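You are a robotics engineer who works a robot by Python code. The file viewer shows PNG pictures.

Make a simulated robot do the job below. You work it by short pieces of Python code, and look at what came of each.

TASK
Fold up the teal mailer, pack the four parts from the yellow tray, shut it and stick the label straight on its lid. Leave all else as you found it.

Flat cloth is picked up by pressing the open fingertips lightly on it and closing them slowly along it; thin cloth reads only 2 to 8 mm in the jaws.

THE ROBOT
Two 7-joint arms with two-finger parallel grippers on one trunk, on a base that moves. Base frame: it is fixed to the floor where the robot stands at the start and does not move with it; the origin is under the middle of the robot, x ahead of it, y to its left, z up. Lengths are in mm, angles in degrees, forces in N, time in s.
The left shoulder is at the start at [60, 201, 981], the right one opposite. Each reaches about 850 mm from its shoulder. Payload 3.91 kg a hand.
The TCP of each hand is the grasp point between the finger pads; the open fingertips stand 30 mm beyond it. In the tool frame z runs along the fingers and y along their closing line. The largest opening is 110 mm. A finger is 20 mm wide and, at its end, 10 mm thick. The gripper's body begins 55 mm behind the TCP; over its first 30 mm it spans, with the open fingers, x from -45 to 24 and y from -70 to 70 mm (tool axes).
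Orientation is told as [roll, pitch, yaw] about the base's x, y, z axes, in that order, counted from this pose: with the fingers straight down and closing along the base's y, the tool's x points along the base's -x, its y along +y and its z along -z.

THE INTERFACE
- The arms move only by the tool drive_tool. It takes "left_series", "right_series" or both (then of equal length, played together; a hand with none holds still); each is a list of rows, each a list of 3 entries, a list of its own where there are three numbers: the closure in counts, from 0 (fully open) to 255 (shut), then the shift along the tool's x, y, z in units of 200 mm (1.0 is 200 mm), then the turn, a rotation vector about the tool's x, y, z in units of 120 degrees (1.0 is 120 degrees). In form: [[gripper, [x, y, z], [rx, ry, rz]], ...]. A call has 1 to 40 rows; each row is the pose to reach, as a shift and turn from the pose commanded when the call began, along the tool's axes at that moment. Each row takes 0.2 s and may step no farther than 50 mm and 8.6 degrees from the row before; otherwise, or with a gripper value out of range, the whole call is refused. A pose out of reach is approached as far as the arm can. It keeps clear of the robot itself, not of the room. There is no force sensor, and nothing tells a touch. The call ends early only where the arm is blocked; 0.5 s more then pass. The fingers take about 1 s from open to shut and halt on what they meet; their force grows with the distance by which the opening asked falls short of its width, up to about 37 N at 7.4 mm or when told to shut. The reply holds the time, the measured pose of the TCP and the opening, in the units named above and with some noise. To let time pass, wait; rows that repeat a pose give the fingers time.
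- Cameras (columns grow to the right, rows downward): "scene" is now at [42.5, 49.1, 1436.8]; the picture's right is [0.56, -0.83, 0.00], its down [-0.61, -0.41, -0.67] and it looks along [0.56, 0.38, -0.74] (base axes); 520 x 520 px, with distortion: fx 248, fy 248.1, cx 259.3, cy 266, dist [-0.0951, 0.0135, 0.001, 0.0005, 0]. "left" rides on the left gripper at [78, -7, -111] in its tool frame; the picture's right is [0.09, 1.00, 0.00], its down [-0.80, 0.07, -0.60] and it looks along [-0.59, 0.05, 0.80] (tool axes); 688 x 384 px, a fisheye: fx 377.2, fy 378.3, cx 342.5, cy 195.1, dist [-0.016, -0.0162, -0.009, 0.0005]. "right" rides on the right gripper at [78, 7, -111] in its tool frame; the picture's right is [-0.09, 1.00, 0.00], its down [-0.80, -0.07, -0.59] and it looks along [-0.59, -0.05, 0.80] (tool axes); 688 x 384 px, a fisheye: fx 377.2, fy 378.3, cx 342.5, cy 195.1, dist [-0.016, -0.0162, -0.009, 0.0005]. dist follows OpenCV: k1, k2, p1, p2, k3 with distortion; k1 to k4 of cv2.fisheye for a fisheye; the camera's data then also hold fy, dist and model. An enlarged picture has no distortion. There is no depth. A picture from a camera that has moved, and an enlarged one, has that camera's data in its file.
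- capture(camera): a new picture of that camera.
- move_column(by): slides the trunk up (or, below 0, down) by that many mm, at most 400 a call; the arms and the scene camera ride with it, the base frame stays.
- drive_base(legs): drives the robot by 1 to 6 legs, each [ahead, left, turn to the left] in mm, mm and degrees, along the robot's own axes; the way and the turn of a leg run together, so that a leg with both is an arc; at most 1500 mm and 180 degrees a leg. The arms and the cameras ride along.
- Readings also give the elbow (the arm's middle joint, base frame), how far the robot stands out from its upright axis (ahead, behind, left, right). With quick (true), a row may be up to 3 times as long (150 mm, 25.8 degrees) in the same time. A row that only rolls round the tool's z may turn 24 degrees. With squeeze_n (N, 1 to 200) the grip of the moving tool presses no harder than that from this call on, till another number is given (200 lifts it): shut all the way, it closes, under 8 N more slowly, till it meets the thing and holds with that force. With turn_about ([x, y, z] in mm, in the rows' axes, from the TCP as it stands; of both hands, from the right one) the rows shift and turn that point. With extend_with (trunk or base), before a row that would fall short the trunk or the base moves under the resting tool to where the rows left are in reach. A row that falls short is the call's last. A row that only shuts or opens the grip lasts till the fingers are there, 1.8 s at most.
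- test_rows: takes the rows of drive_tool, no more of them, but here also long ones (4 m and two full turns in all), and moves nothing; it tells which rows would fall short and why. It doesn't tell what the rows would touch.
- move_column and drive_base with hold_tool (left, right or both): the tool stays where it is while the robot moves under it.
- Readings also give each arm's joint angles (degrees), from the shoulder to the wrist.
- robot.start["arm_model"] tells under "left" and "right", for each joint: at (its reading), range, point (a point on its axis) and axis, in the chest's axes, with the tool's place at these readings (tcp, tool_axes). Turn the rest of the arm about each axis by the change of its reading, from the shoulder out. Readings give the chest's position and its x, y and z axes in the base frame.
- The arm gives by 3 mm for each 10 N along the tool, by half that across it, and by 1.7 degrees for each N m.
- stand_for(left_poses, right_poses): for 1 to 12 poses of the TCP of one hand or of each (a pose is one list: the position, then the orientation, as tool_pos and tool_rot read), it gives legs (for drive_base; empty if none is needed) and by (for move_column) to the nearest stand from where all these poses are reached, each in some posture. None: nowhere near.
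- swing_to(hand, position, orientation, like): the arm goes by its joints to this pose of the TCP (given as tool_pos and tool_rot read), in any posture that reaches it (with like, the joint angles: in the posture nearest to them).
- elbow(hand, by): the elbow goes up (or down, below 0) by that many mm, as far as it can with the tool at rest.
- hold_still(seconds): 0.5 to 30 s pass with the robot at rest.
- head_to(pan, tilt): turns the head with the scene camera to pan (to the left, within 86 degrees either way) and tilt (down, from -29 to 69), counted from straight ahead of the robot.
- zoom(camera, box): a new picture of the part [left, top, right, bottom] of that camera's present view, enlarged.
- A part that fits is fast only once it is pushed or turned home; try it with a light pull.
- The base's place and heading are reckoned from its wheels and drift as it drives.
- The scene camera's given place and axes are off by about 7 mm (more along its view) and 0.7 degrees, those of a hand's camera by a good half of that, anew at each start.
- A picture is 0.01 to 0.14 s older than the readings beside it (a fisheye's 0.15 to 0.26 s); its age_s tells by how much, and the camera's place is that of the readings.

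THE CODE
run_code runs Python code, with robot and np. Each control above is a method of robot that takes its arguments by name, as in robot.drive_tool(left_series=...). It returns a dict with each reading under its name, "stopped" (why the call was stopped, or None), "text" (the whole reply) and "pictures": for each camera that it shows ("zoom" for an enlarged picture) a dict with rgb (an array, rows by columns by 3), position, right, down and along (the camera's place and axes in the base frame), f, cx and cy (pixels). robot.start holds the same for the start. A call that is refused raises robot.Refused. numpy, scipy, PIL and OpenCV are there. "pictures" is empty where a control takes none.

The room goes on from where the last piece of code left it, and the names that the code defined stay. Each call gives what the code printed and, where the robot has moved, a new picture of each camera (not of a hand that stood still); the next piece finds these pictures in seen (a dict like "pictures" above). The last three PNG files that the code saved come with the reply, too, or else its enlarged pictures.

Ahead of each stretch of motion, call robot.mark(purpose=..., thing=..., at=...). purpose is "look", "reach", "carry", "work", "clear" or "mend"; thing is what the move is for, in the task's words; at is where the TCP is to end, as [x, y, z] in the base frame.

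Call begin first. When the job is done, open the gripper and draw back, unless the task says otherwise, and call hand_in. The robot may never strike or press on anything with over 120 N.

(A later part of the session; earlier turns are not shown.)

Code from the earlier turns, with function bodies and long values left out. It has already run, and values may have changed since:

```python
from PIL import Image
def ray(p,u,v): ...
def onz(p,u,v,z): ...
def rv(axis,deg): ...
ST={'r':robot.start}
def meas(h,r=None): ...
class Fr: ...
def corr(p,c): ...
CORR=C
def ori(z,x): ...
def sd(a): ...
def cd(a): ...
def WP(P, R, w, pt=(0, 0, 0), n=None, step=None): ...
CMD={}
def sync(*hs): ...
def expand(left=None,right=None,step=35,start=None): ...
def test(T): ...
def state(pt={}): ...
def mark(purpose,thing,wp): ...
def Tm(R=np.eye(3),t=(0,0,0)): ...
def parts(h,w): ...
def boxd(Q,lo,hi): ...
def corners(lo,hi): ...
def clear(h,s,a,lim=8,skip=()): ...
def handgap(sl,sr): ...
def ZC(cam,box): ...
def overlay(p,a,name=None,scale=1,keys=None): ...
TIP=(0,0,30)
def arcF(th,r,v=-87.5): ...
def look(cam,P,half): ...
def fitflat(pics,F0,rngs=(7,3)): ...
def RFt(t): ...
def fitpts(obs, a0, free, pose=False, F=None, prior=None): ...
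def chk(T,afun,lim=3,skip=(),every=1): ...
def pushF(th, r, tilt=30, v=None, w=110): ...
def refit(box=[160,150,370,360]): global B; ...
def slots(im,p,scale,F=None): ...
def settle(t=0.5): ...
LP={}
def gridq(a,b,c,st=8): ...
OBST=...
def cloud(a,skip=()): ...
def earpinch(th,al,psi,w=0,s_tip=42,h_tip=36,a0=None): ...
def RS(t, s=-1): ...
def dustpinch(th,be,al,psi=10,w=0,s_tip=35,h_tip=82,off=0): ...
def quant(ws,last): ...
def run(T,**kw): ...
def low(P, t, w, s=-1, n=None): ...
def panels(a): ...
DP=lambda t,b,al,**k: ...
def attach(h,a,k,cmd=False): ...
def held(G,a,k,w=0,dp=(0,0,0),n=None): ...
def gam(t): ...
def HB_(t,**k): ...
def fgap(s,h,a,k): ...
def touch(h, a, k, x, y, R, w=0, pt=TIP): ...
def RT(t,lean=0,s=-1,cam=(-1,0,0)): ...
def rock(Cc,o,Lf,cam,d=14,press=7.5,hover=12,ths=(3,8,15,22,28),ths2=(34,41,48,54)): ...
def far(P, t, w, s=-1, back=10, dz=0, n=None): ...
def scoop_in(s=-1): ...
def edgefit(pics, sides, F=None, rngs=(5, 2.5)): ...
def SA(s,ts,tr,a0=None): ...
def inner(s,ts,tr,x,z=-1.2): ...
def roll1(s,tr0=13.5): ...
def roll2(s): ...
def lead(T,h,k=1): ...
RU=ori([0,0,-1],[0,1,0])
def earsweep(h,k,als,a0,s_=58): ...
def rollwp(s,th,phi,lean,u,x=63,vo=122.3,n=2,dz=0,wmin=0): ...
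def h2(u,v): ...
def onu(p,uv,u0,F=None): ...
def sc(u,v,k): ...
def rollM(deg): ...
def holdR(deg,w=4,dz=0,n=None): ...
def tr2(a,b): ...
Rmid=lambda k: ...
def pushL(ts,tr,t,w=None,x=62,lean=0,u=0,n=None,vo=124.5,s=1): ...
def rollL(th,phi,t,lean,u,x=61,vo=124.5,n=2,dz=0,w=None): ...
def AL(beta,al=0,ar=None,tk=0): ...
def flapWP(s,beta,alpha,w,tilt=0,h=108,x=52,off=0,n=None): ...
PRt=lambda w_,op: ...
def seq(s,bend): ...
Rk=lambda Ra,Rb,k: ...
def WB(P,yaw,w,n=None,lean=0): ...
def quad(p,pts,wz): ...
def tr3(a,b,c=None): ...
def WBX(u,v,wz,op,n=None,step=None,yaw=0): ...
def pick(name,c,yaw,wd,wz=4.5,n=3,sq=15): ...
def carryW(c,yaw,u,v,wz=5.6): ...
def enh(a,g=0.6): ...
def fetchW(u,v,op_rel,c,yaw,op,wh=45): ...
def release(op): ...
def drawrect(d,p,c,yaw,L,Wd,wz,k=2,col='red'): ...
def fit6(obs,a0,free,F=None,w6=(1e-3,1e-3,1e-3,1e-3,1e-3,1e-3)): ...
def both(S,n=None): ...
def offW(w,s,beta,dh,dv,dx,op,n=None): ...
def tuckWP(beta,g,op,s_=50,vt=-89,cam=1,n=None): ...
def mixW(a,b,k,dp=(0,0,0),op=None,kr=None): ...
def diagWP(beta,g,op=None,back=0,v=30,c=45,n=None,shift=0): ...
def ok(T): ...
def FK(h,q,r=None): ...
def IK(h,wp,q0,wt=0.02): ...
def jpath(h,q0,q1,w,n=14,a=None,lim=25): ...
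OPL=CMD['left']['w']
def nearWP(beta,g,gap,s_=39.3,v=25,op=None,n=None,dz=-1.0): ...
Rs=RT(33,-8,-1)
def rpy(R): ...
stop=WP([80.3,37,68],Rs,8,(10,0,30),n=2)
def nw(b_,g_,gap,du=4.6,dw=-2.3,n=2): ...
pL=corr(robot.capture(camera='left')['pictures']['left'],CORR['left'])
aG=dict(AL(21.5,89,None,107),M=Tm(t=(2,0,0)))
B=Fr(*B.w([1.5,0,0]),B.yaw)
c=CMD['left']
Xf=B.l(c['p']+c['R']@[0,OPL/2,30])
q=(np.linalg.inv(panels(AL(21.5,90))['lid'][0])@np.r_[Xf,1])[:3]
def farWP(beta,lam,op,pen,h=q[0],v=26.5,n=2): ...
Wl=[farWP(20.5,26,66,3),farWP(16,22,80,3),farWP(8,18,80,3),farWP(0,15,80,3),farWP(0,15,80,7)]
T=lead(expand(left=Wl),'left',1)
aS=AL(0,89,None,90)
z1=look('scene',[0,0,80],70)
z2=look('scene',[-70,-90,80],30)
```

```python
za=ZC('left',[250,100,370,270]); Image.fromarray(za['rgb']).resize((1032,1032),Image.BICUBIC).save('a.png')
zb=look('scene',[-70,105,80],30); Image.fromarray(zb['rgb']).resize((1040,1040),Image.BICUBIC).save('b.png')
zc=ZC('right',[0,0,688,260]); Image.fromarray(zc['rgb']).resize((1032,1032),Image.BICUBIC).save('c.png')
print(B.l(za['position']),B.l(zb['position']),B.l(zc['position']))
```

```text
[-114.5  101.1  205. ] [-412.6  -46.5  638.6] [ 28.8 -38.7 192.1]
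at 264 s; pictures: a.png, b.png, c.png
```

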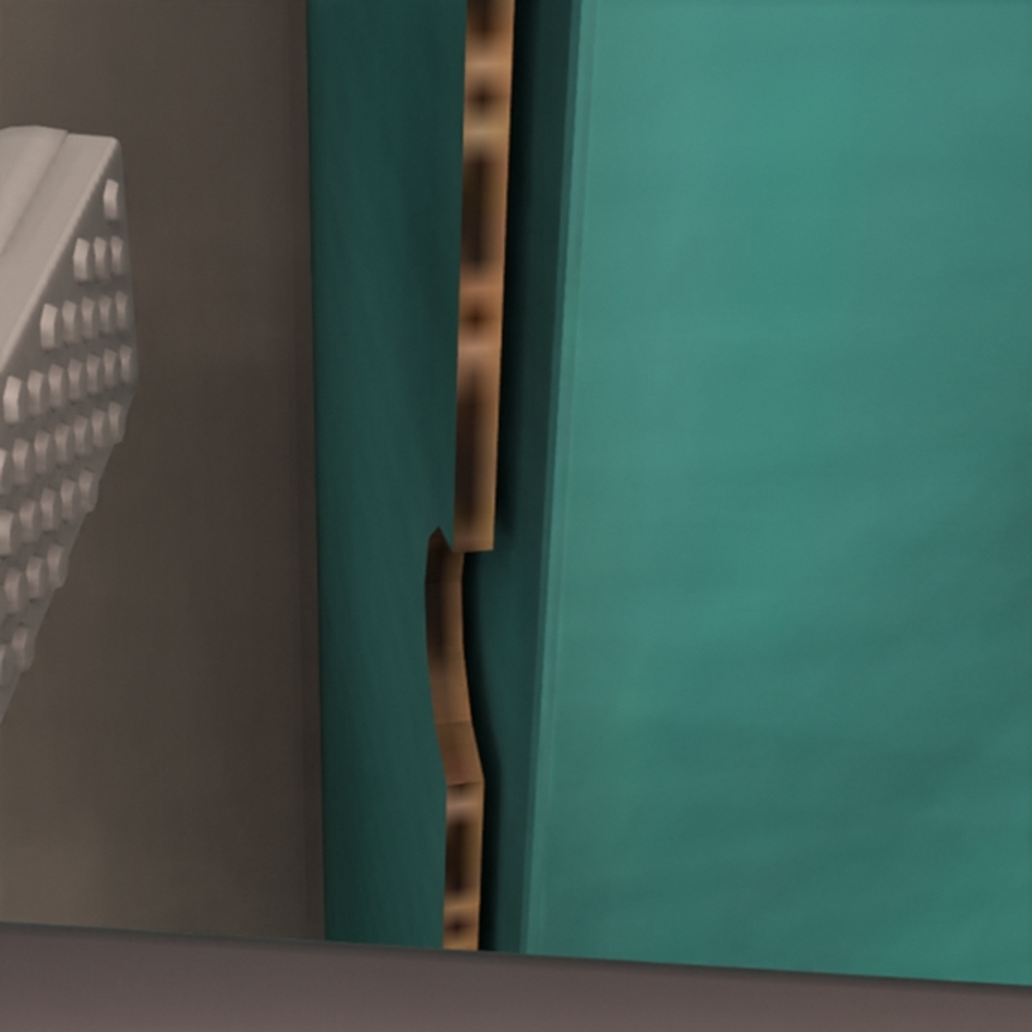

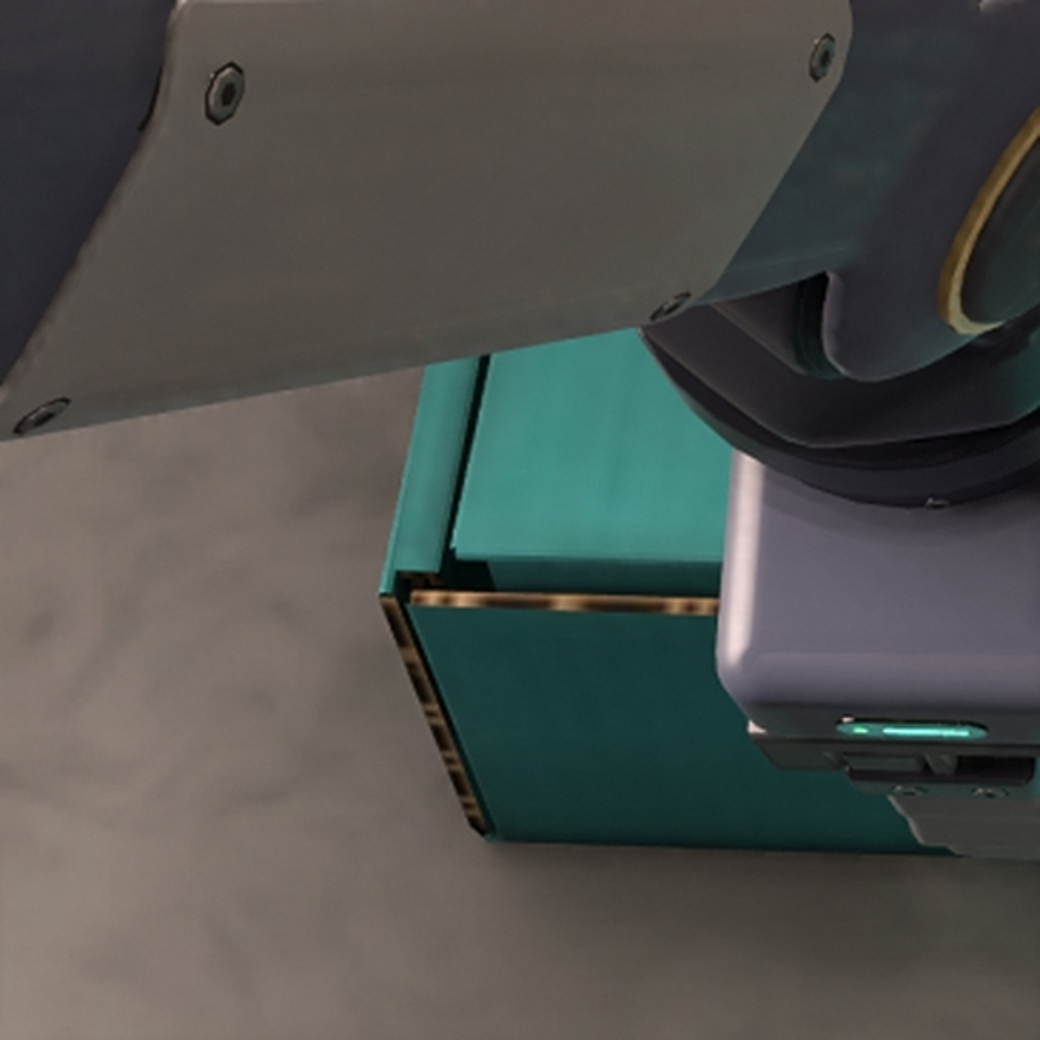

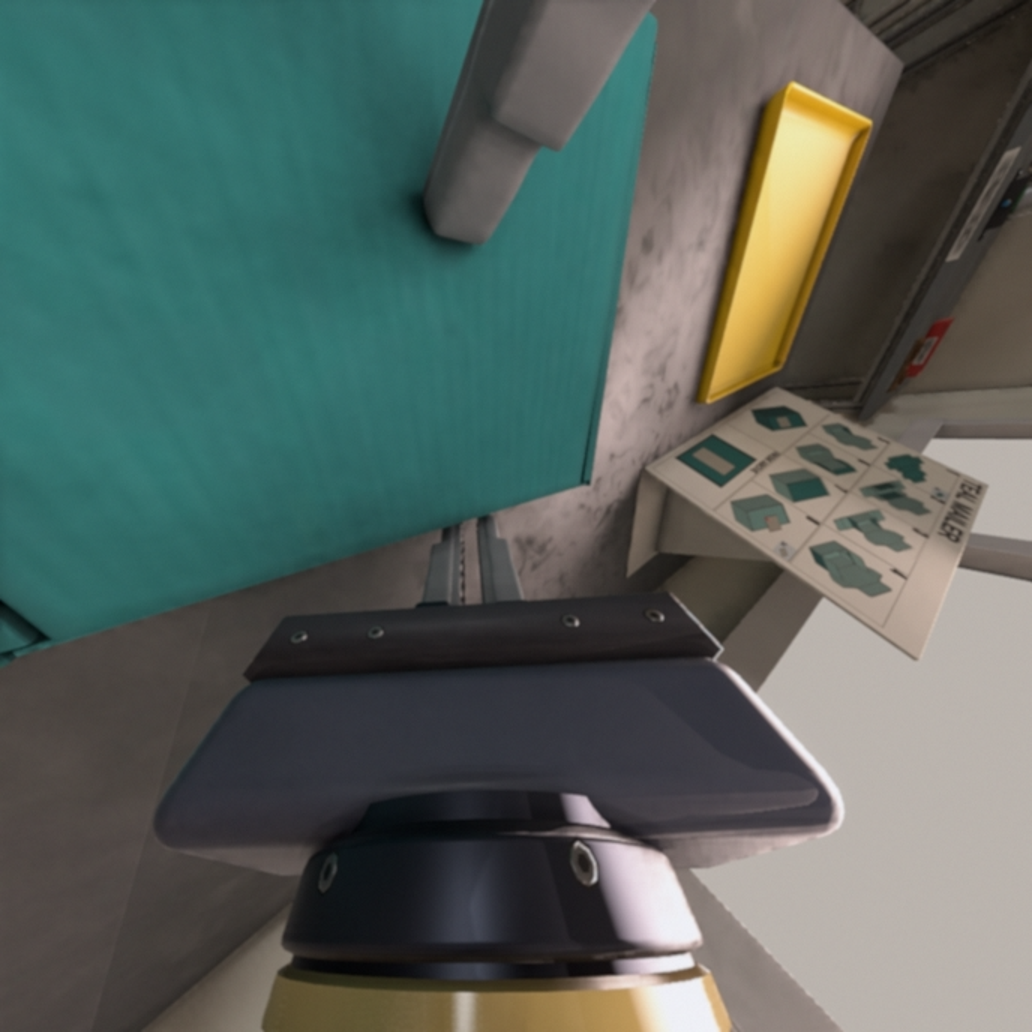

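```python
zd=look('right',[-60,115,85],45); Image.fromarray(enh(zd['rgb'])).resize((1032,1032),Image.BICUBIC).save('a.png')
ze=look('right',[50,115,85],45); Image.fromarray(enh(ze['rgb'])).resize((1032,1032),Image.BICUBIC).save('b.png')
zf=look('left',[40,115,85],80); Image.fromarray(enh(zf['rgb'])).resize((1032,1032),Image.BICUBIC).save('c.png')
```

```text
at 264 s; pictures: a.png, b.png, c.png
```

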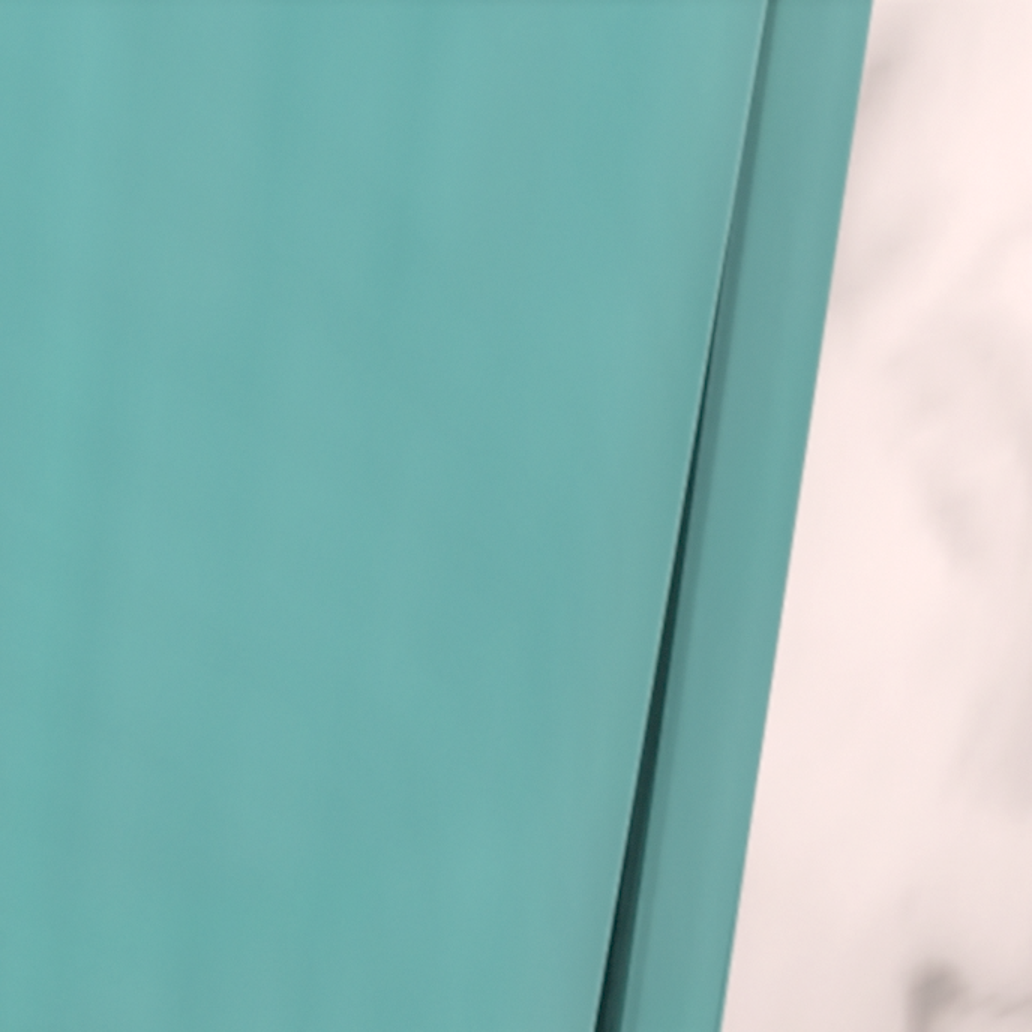

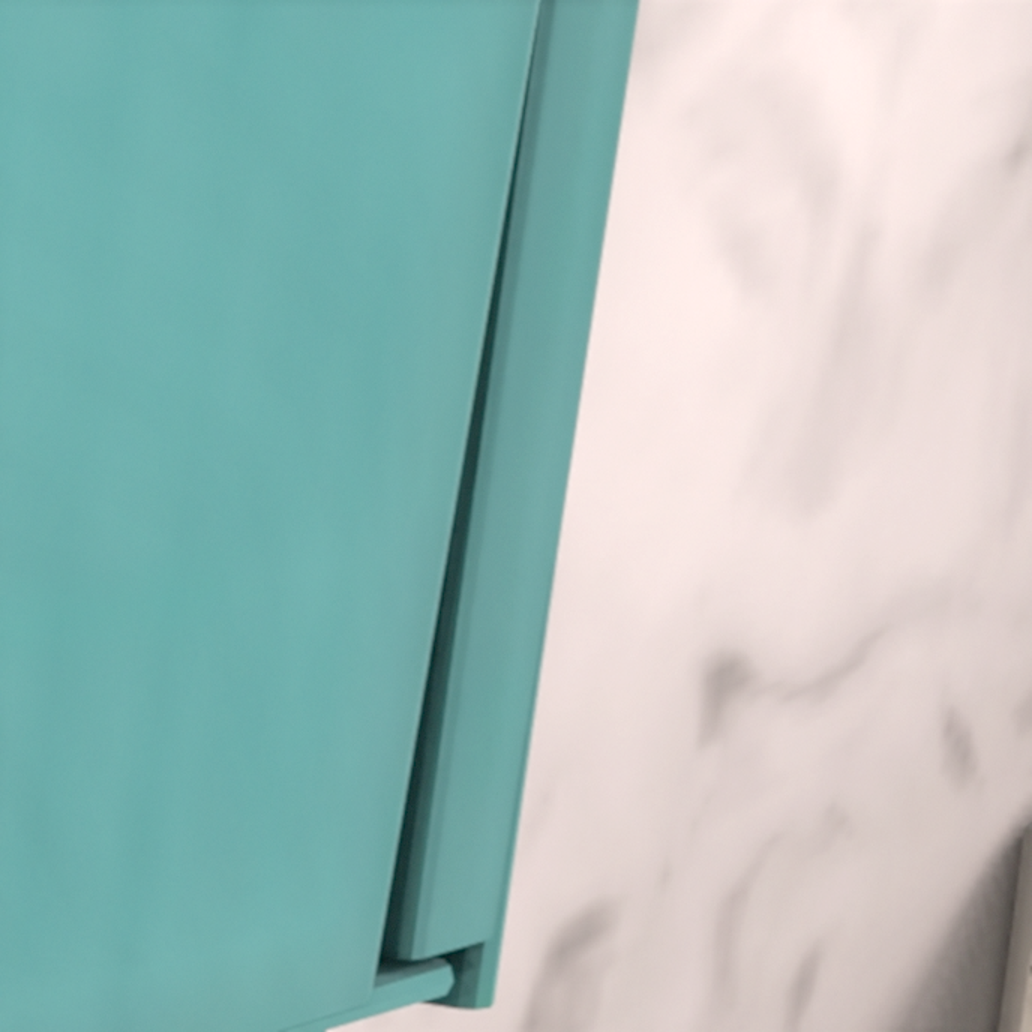

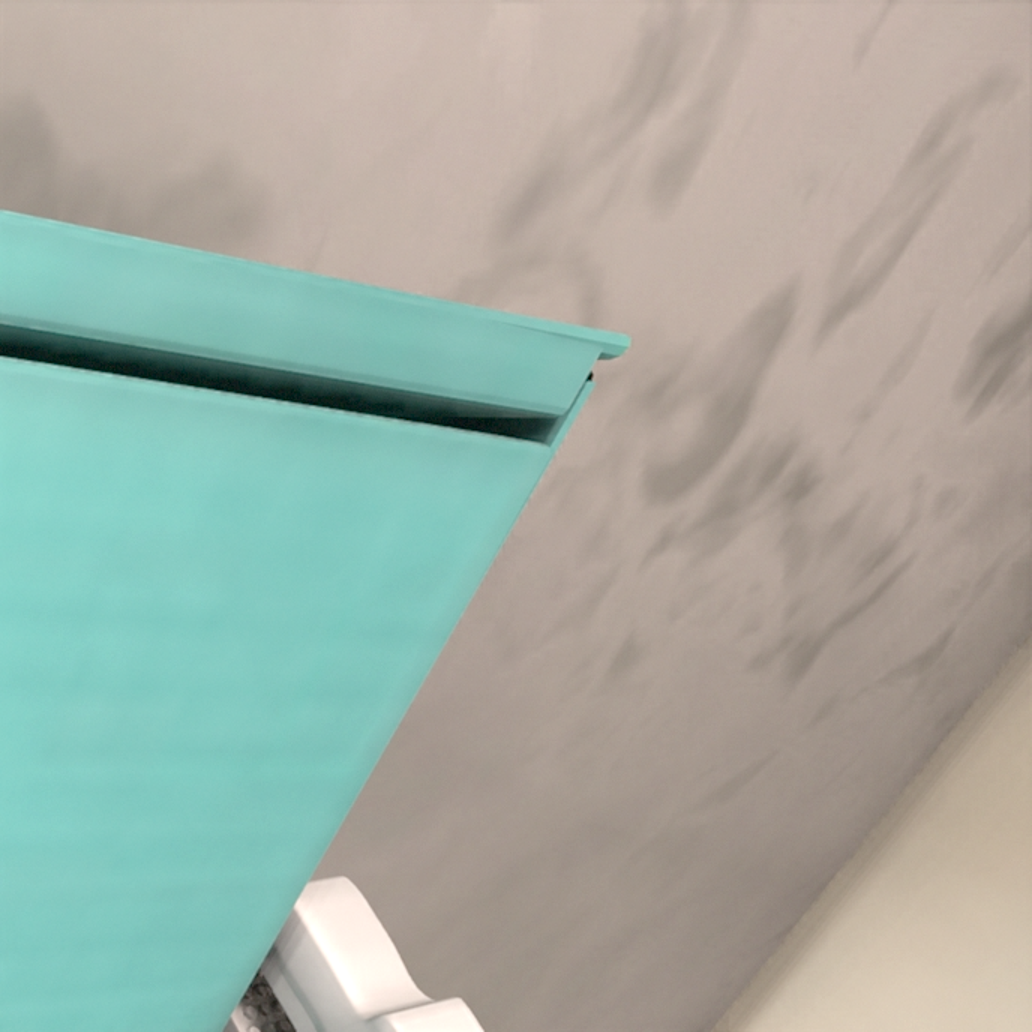

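```python
def onv(p,uv,v0):
    o,d=ray(p,*uv); o=B.l(o); d=d@B.R; return o+d*(v0-o[1])/d[1]
for z,pts in((ze,[((379,963),(502,900)),((538,0),(639,0))]),(zd,[((594,1031),(720,1031)),((766,0),(872,0))])):
    for a_,b_ in pts: print('lid',onv(z,sc(*a_,1.5),113.0),'rim outer',onv(z,sc(*b_,1.5),124.0))
```

```text
lid [ 70.9 113.   84.8] rim outer [ 69.2 124.   84.7]
lid [ 24.1 113.   86.3] rim outer [ 24.3 124.   84.5]
lid [ 57.4 113.   85.3] rim outer [ 58.9 124.   84.9]
lid [ 15.5 113.   86.8] rim outer [ 15.3 124.   84.5]
at 264 s; pictures: none, as the robot has not moved
```

```python
def onw(p,uv,w0): return B.l(onz(p,*uv,780.7+w0))
print('front outer top',onw(za,sc(455,500,1.5),83.5),onw(za,sc(467,0,1.5),83.5),onw(za,sc(443,945,1.5),83.5),'front bottom',onw(za,sc(316,500,1.5),1.3))
print('back edge',onw(zc,sc(450,526,1.5),83.5),onw(zc,sc(100,628,1.5),83.5),onw(ze,sc(327,1030,1.5),83.5))
print('left rim',onw(zb,h2(379,597),83.5))
```

```text
front outer top [-87.9  14.9  83.5] [-88.   50.5  83.5] [-87.8 -28.3  83.5] front bottom [-85.6 -41.7   1.3]
back edge [75.  17.8 83.5] [  74.3 -100.5   83.5] [ 74.5 110.7  83.5]
left rim [-85.7 124.7  83.5]
at 264 s; pictures: none, as the robot has not moved
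```

```python
import inspect
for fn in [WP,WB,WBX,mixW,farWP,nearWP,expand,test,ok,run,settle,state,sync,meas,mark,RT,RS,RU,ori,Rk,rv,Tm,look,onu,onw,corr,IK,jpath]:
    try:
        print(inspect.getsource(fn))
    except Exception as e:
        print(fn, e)
print(TIP, OBST, LP)
print(B.__dict__)
state()
```

```text
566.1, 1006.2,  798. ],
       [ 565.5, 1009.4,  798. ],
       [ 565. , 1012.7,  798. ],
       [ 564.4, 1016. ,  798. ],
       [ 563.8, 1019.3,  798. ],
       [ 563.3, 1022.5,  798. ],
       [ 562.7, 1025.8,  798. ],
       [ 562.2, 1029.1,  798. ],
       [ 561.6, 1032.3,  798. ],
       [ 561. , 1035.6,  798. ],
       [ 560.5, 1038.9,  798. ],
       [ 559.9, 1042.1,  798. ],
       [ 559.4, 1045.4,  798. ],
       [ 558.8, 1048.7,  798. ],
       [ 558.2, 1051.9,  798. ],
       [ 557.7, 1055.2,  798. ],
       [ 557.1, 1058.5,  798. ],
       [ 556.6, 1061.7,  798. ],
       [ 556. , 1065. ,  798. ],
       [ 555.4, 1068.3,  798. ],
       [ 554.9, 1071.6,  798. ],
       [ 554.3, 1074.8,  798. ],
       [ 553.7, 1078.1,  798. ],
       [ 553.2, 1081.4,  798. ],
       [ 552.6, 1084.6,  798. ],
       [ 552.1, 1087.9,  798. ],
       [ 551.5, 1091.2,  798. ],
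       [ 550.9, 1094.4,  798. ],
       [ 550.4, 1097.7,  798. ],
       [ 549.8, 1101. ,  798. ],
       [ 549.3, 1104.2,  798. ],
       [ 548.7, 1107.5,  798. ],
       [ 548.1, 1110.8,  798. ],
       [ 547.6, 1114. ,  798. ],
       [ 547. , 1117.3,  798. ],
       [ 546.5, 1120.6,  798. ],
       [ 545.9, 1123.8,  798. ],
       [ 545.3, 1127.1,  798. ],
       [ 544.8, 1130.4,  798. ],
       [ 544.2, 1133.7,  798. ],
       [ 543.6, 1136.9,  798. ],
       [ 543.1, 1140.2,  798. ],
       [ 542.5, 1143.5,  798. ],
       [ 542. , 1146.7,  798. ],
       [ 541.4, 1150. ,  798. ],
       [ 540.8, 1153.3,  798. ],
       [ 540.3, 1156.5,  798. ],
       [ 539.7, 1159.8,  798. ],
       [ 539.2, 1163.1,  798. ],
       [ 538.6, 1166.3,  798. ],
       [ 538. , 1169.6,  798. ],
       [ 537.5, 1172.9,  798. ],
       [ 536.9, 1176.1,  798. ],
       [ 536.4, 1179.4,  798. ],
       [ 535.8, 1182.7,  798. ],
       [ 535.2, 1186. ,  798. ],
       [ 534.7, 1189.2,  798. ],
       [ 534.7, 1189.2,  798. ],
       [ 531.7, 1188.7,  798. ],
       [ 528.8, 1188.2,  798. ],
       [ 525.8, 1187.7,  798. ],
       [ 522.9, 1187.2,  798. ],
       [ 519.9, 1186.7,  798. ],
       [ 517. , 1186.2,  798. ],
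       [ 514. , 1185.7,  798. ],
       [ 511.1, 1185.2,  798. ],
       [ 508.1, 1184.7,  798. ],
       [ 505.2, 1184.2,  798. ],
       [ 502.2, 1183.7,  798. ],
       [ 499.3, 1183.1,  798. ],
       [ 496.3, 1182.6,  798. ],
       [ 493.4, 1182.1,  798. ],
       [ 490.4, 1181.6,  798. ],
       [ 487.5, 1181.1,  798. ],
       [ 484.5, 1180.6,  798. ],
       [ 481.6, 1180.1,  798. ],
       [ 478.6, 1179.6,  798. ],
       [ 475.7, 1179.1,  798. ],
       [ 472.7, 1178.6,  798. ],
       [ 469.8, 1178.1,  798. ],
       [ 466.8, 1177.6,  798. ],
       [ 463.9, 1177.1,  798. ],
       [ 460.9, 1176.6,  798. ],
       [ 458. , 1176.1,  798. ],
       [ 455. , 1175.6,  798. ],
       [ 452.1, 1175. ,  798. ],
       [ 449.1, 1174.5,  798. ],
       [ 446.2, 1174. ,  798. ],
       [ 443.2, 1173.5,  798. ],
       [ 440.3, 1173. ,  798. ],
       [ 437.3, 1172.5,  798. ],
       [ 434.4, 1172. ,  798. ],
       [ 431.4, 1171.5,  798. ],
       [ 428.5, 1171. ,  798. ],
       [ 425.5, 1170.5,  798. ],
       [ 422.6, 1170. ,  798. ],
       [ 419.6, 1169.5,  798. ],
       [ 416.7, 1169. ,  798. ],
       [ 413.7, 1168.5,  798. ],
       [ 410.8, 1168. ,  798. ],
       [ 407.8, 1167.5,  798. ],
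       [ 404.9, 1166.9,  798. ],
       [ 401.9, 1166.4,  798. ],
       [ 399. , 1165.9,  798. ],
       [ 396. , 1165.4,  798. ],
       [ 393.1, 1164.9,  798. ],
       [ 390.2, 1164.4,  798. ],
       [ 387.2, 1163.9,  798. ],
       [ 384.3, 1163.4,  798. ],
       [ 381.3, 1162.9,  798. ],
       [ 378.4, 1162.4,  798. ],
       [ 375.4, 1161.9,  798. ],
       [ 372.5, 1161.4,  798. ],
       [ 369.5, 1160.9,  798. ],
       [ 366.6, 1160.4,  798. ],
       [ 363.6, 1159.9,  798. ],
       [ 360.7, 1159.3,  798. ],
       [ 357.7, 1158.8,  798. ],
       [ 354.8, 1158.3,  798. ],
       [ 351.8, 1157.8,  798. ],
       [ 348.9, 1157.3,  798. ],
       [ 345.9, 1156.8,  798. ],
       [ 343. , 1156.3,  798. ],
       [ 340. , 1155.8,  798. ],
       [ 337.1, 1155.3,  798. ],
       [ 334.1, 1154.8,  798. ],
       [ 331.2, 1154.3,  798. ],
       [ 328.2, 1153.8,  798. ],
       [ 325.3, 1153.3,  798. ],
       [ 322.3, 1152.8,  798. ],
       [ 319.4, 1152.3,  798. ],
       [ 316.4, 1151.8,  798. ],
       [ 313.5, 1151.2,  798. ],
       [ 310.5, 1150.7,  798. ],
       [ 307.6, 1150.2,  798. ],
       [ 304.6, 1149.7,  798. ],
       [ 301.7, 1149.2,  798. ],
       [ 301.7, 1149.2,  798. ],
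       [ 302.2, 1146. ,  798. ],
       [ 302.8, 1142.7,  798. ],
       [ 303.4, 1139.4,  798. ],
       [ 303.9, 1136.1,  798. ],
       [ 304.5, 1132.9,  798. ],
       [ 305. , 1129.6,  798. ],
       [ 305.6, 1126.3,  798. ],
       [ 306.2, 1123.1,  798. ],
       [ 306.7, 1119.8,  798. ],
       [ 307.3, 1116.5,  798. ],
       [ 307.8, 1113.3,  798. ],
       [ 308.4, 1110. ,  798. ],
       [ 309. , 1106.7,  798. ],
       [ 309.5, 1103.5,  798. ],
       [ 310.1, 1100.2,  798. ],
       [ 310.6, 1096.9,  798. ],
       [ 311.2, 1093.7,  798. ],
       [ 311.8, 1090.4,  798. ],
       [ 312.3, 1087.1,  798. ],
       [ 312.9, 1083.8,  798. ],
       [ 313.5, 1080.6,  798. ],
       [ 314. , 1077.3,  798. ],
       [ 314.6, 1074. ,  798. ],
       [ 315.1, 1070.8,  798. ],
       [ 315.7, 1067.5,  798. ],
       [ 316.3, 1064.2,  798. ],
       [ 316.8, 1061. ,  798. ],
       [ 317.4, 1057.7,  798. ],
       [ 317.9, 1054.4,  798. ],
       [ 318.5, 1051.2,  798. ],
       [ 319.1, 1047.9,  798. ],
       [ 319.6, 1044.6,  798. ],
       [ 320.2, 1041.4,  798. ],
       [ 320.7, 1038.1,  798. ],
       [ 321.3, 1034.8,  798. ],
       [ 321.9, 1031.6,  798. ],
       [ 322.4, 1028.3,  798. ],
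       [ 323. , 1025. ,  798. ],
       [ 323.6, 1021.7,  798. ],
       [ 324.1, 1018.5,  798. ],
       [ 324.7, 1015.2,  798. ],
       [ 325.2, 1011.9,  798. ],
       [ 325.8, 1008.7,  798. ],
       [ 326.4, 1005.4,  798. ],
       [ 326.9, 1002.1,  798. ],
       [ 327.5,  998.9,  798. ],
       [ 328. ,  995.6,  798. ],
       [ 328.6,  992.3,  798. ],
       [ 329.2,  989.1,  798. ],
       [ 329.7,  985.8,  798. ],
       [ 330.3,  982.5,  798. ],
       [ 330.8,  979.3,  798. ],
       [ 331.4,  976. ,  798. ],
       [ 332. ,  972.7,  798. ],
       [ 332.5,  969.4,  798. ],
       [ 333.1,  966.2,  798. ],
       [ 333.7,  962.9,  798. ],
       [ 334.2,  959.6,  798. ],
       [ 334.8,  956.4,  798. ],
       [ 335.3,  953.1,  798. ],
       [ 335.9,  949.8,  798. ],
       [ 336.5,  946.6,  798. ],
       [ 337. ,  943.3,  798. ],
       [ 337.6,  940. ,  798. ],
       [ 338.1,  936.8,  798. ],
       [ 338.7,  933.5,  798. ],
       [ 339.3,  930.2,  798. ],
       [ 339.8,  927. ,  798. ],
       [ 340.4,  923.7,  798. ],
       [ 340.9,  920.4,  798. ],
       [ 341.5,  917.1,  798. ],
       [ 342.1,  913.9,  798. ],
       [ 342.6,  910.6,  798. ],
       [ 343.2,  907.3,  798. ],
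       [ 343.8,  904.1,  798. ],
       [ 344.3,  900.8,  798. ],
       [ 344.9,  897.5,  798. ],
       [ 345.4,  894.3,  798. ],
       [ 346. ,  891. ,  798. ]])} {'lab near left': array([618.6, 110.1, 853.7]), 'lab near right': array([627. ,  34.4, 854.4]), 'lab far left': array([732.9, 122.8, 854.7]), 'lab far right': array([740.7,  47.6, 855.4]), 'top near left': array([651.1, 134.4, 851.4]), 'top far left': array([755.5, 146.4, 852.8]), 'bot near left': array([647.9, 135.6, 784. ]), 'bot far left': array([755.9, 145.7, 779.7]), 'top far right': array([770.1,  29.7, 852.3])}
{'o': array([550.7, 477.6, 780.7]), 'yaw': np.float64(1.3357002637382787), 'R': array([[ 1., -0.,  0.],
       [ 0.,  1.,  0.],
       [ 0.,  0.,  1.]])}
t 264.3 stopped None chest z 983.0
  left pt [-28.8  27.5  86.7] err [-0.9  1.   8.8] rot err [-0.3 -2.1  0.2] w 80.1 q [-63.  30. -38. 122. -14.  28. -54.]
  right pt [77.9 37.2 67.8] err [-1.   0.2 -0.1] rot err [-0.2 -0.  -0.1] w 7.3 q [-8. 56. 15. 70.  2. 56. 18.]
at 264 s; pictures: none, as the robot has not moved
```

```python
print(CORR)
from PIL import Image
for c in ['scene','left','right']:
    p=robot.capture(camera=c)['pictures'][c]
    Image.fromarray(p['rgb']).resize((p['rgb'].shape[1]*2,p['rgb'].shape[0]*2),Image.LANCZOS).save(f'c_{c}.png')
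```

```text
{'scene': array([-4.1,  7.3,  5.5,  0.1,  0.9, -0.6]), 'left': array([ 0.7,  0.6,  4.6, -0.4,  0.1,  0.2]), 'right': array([-3.7,  2. ,  3.2,  0.1, -0.4,  0.2])}
at 264 s; pictures: c_scene.png, c_left.png, c_right.png
```

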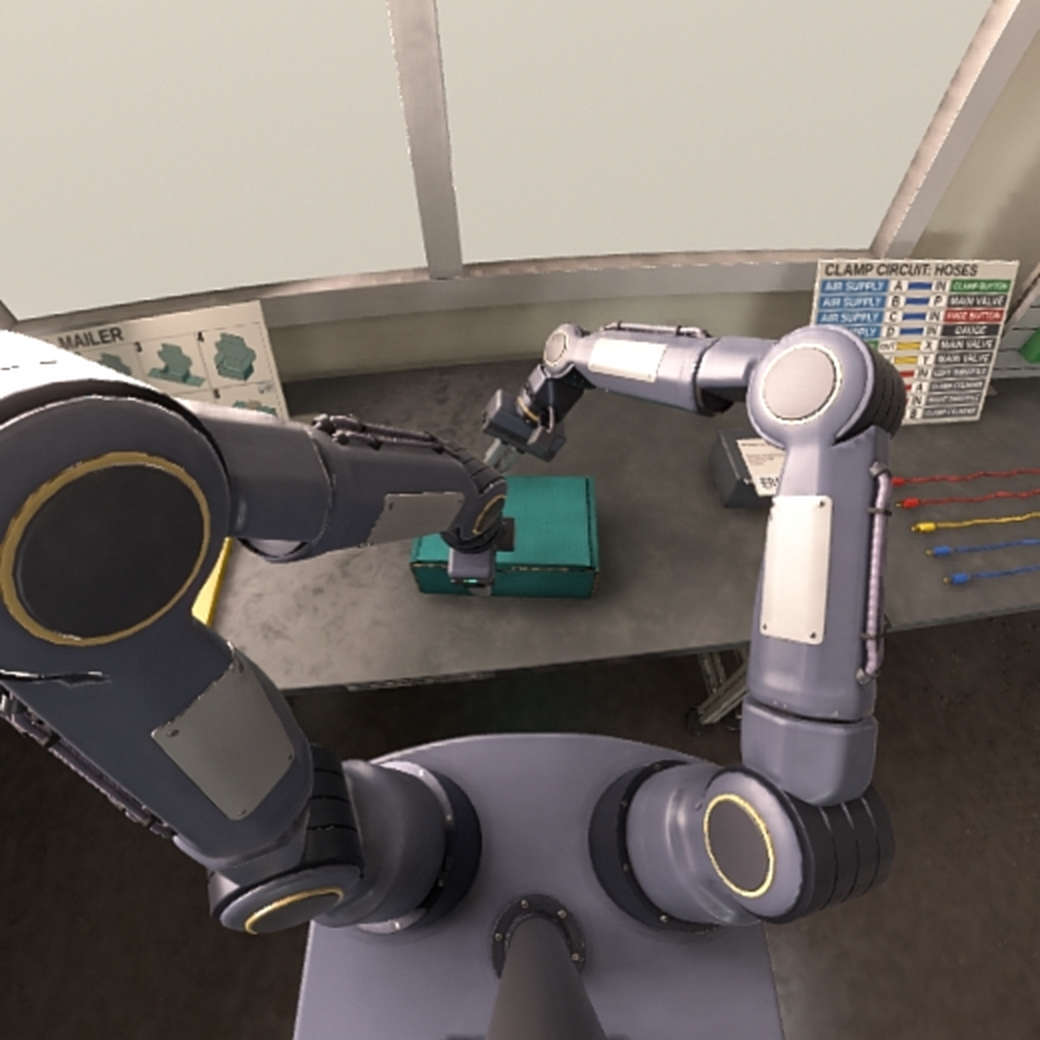

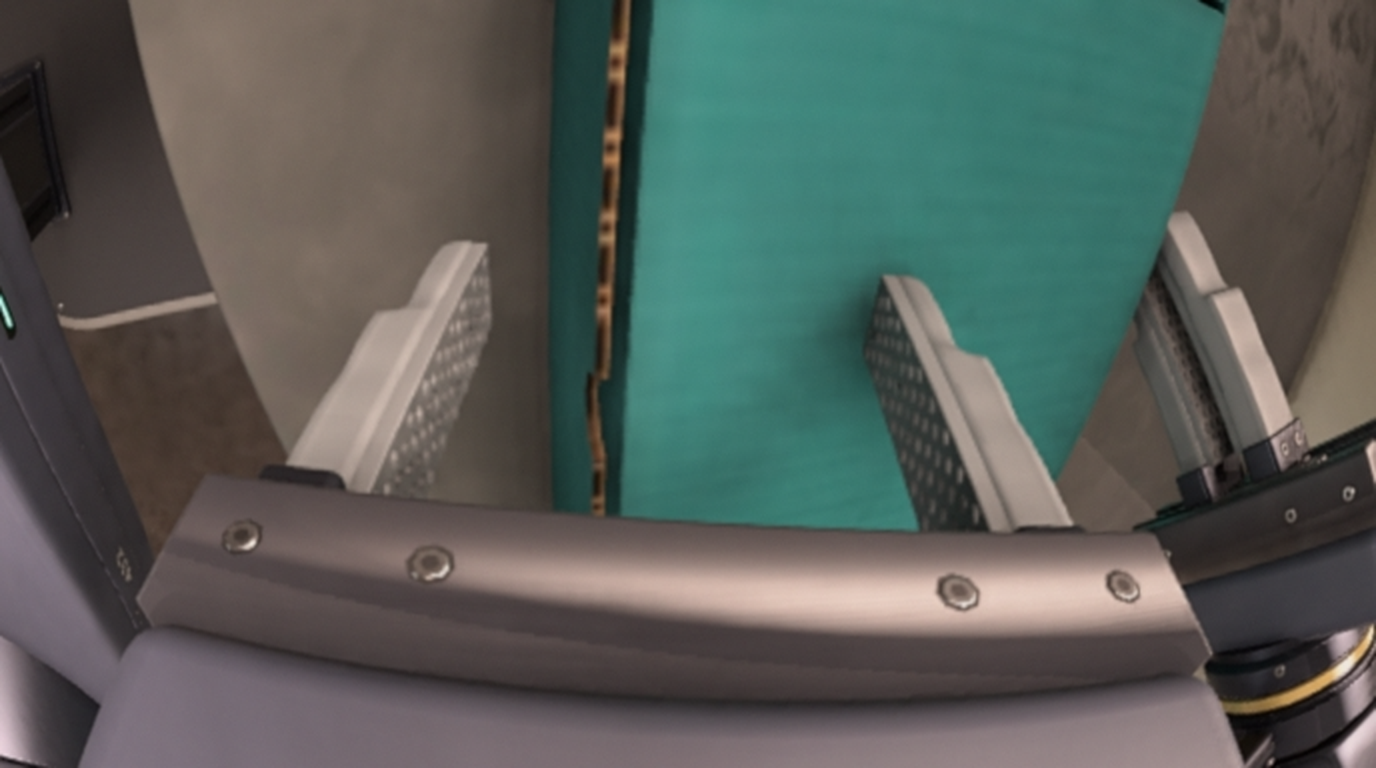

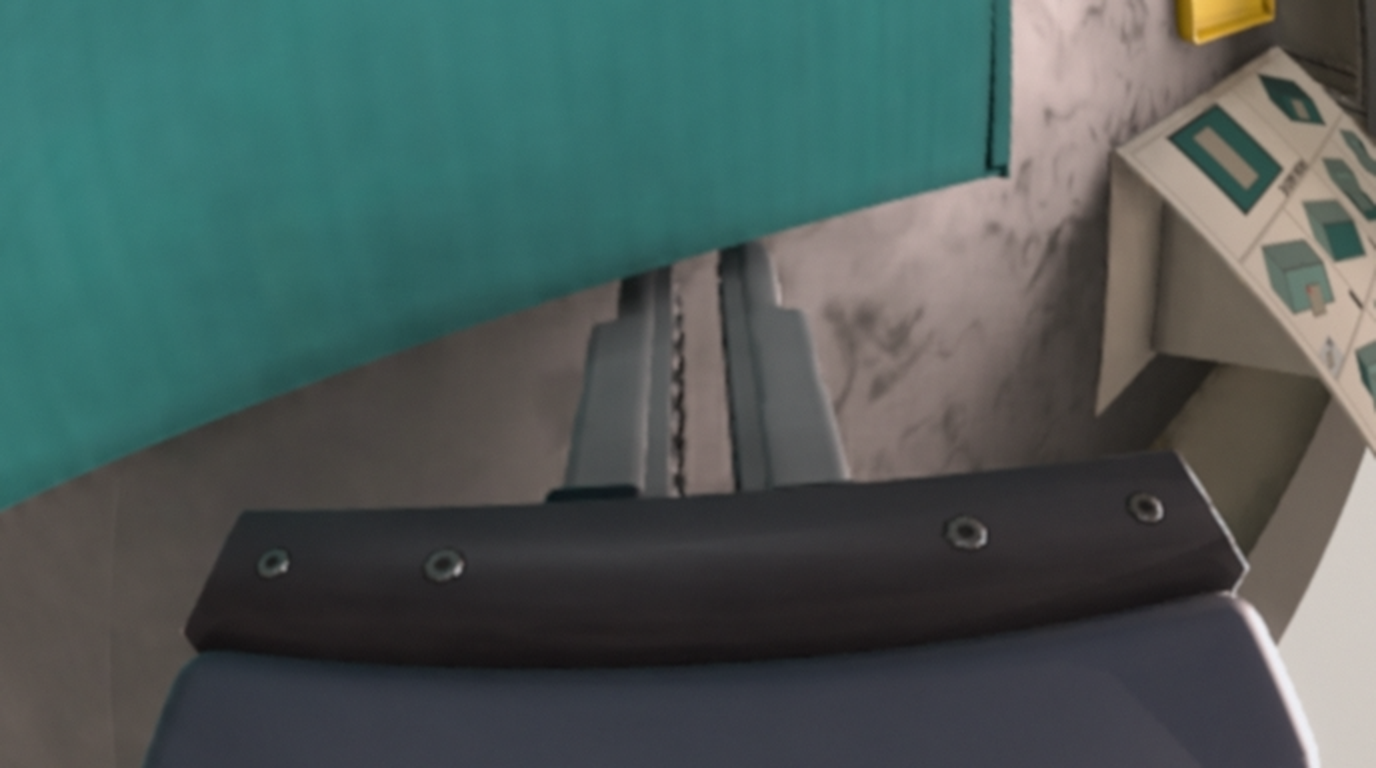

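```python
p=look('scene',[-85,-20,70],45); Image.fromarray(enh(p['rgb'])).save('a.png'); pS=p; print(p['rgb'].shape)
p=look('scene',[-85,-90,80],22); Image.fromarray(enh(p['rgb'])).save('b.png'); pS2=p
```

```text
(520, 520, 3)
at 264 s; pictures: a.png, b.png
```

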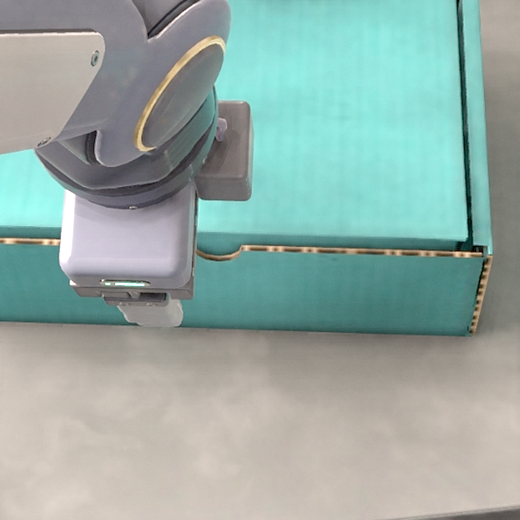

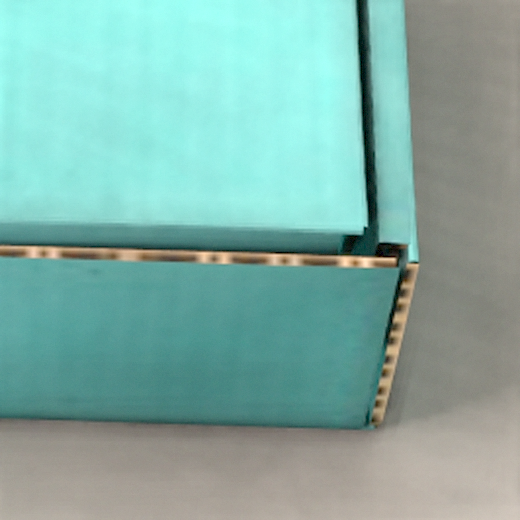

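```python
UF,UB=-87.3,74.7
PIV=np.array([UB,0,0.])
def Mtip(th):
    R=rv([0,1,0],th); return Tm(R,PIV-R@PIV)
RL_=lambda lam: ori([sd(lam),0,-cd(lam)],[0,1,0])
def clampL(th,du,k=1.0,lam=20,n=None,wz=68):
    M=Mtip(th); P=(M@[UF+du,27,wz,1])[:3]
    return WP(P,RL_(lam-k*th),80,(0,-40,30),n=n)
def clampR(th,du,n=None):
    M=Mtip(th); P=(M@[UB-du,37,68,1])[:3]
    return WP(P,M[:3,:3]@Rs,8,(10,0,30),n=n)
print(Mtip(30)@[UF,27,68,1], RL_(20)[:,1], CMD['right']['w'],CMD['left']['w'])
print('near tip cmd now',B.l(CMD['left']['p']+CMD['left']['R']@[0,-40,30]), 'right cmd',B.l(CMD['right']['p']+CMD['right']['R']@[10,0,30]))
for k in (1.0,0.5):
  for thm in (30,):
    ths=[thm*(1-np.cos(np.pi*i/12))/2 for i in range(1,13)]
    T=expand([clampL(0,-4,n=2),clampL(0,2.3,n=2)]+[clampL(t,2.3,k) for t in ths],[clampR(0,-2,n=2),clampR(0,2.3,n=2)]+[clampR(t,2.3) for t in ths])
    test(T); print('gap',min(handgap(a,b) for a,b in zip(T['left'],T['right'])))
    for h in('left','right'):
        q0=np.array(ST['r'][h+'_joint angles'],float); q,e=IK(h,T[h][-1],q0); print(h,q.round(0),e)
```

```text
[-31.6  27.  139.9   1. ] [ 0.9 -0.   0.3] 8 80.0
near tip cmd now [-105.8   26.5   55.4] right cmd [78.8 37.  68. ]
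test: 16 rows; every row is in reach
gap (15.4, 'body', 'cam')
left [-39.  43. -27.  79.   2.  77. -75.] 0.019201054940538653
right [ -9.  87.  18.  14.   7. 105.  30.] 0.09054527780620211
test: 16 rows; every row is in reach
gap (15.4, 'body', 'cam')
left [-48.  35. -31.  92.  -4.  59. -71.] 0.013133285316476312
right [ -9.  87.  18.  14.   7. 105.  30.] 0.09054527780620211
at 264 s; pictures: scene
```

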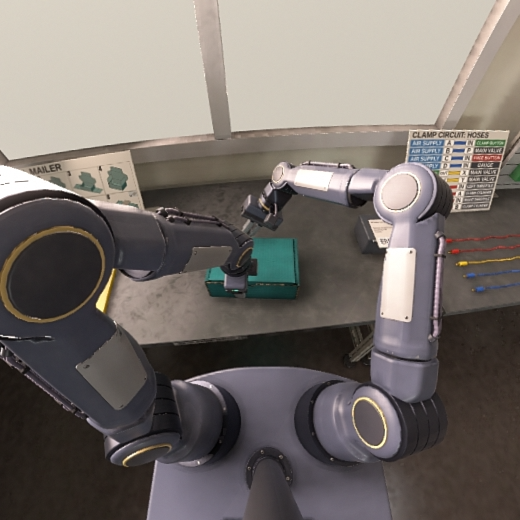

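```python
def Mtip(th):
    R=rv([0,1,0],th); return Tm(R,PIV-R@PIV+[-1.3*th,0,0])
w1=WP([-27,27,93],RL_(18),80,(0,40,30),n=2)
T=expand([w1,clampL(0,-3,n=2),clampL(0,2.3,n=2)],[None,clampR(0,-1.5,n=2),clampR(0,2.3,n=2)])
print('gap',min(handgap(a,b) for a,b in zip(T['left'],T['right'])))
if ok(T):
    mark('mend','teal mailer',T['left'][-1]); run(T); state()
    p=look('scene',[-85,-20,70],45); Image.fromarray(enh(p['rgb'])).save('a.png'); pS=p
    p=look('scene',[-85,-90,80],22); Image.fromarray(enh(p['rgb'])).save('b.png'); pS3=p
    p=look('left',[-80,27,80],110); Image.fromarray(enh(p['rgb'])).save('c.png'); pL=p
```

```text
gap (15.4, 'body', 'cam')
test: 6 rows; every row is in reach
t 266.0 stopped None chest z 981.6
  left pt [-87.   27.3  69.8] err [-1.9  0.6  1.7] rot err [-0.2  0.2  0.2] w 80.5 q [-64.  30. -39. 121. -16.  27. -52.]
  right pt [74.  37.7 69.4] err [1.3 0.7 1.6] rot err [-0.2 -0.4 -0.2] w 7.3 q [-8. 55. 15. 72.  2. 54. 18.]
at 266 s; pictures: scene, right, left, a.png, b.png, c.png
```

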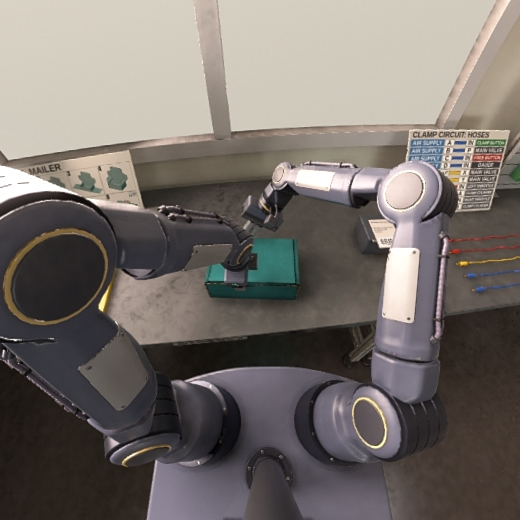

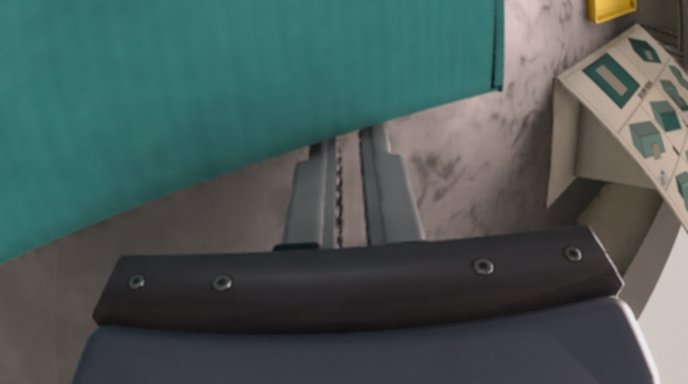

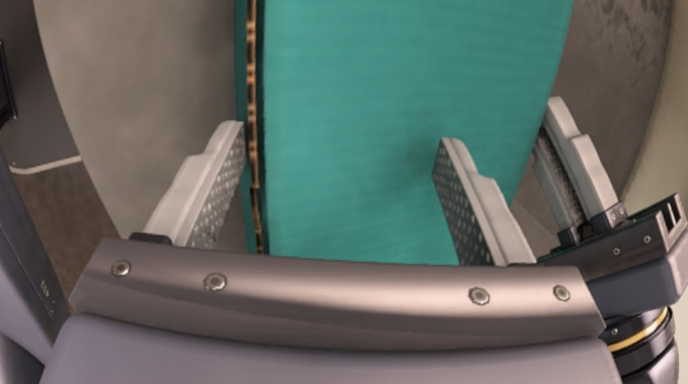

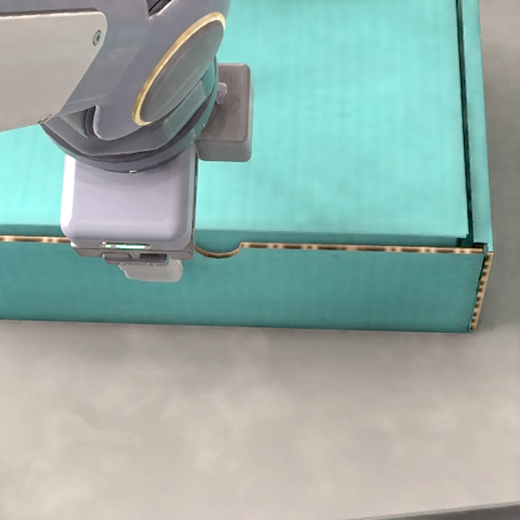

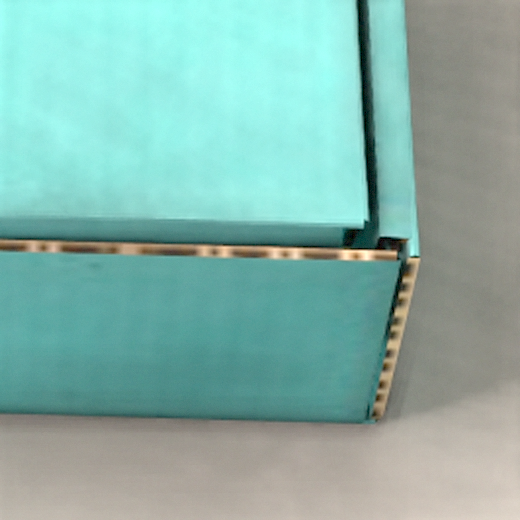

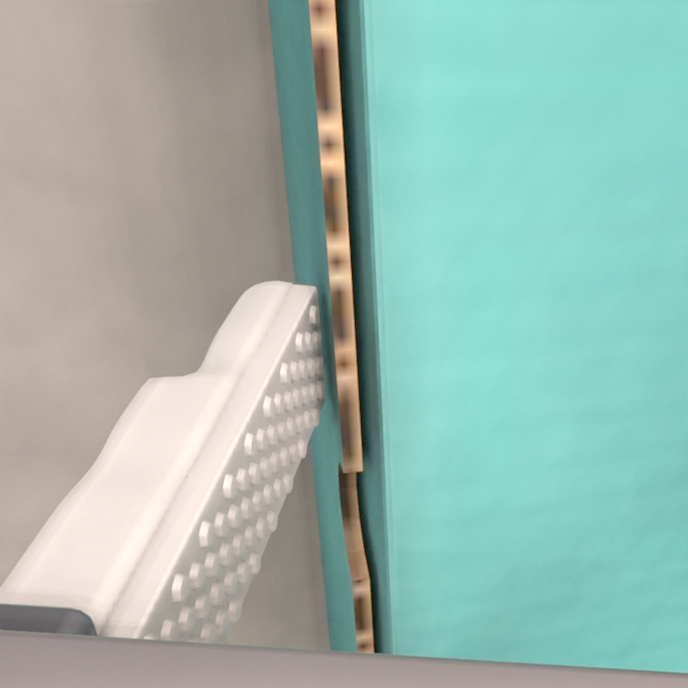

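```python
thm=30
ths=[thm*(1-np.cos(np.pi*i/12))/2 for i in range(1,13)]
T=expand([clampL(t,2.6,0.5) for t in ths],[clampR(t,2.6) for t in ths])
print('gap',min(handgap(a,b) for a,b in zip(T['left'],T['right'])))
for h in('left','right'):
    q0=np.array(ST['r'][h+'_joint angles'],float); q,e=IK(h,T[h][-1],q0); print(h,q.round(0),e)
if ok(T):
    mark('mend','teal mailer',T['left'][-1]); run(T); settle(0.8); state()
    p=look('scene',[-60,-20,100],50); Image.fromarray(enh(p['rgb'])).save('a.png'); pS=p
```

```text
gap (15.4, 'body', 'cam')
left [-53.  30. -33. 100.  -5.  57. -67.] 0.01080028719524362
right [-7. 74. 17. 42.  9. 90. 29.] 0.020339961237442746
test: 12 rows; every row is in reach
t 269.6 stopped None chest z 981.8
  left pt [-68.8  28.1 138.9] err [-0.3  1.1  0.1] rot err [-0.1  0.2 -0. ] w 80.0 q [-53.  29. -33. 100.  -6.  58. -67.]
  right pt [68.3 36.6 59.5] err [ 0.6 -0.5 -0.5] rot err [-0.3 -0.4 -0.3] w 7.3 q [-7. 73. 16. 43.  9. 89. 28.]
at 270 s; pictures: scene, right, left, a.png
```

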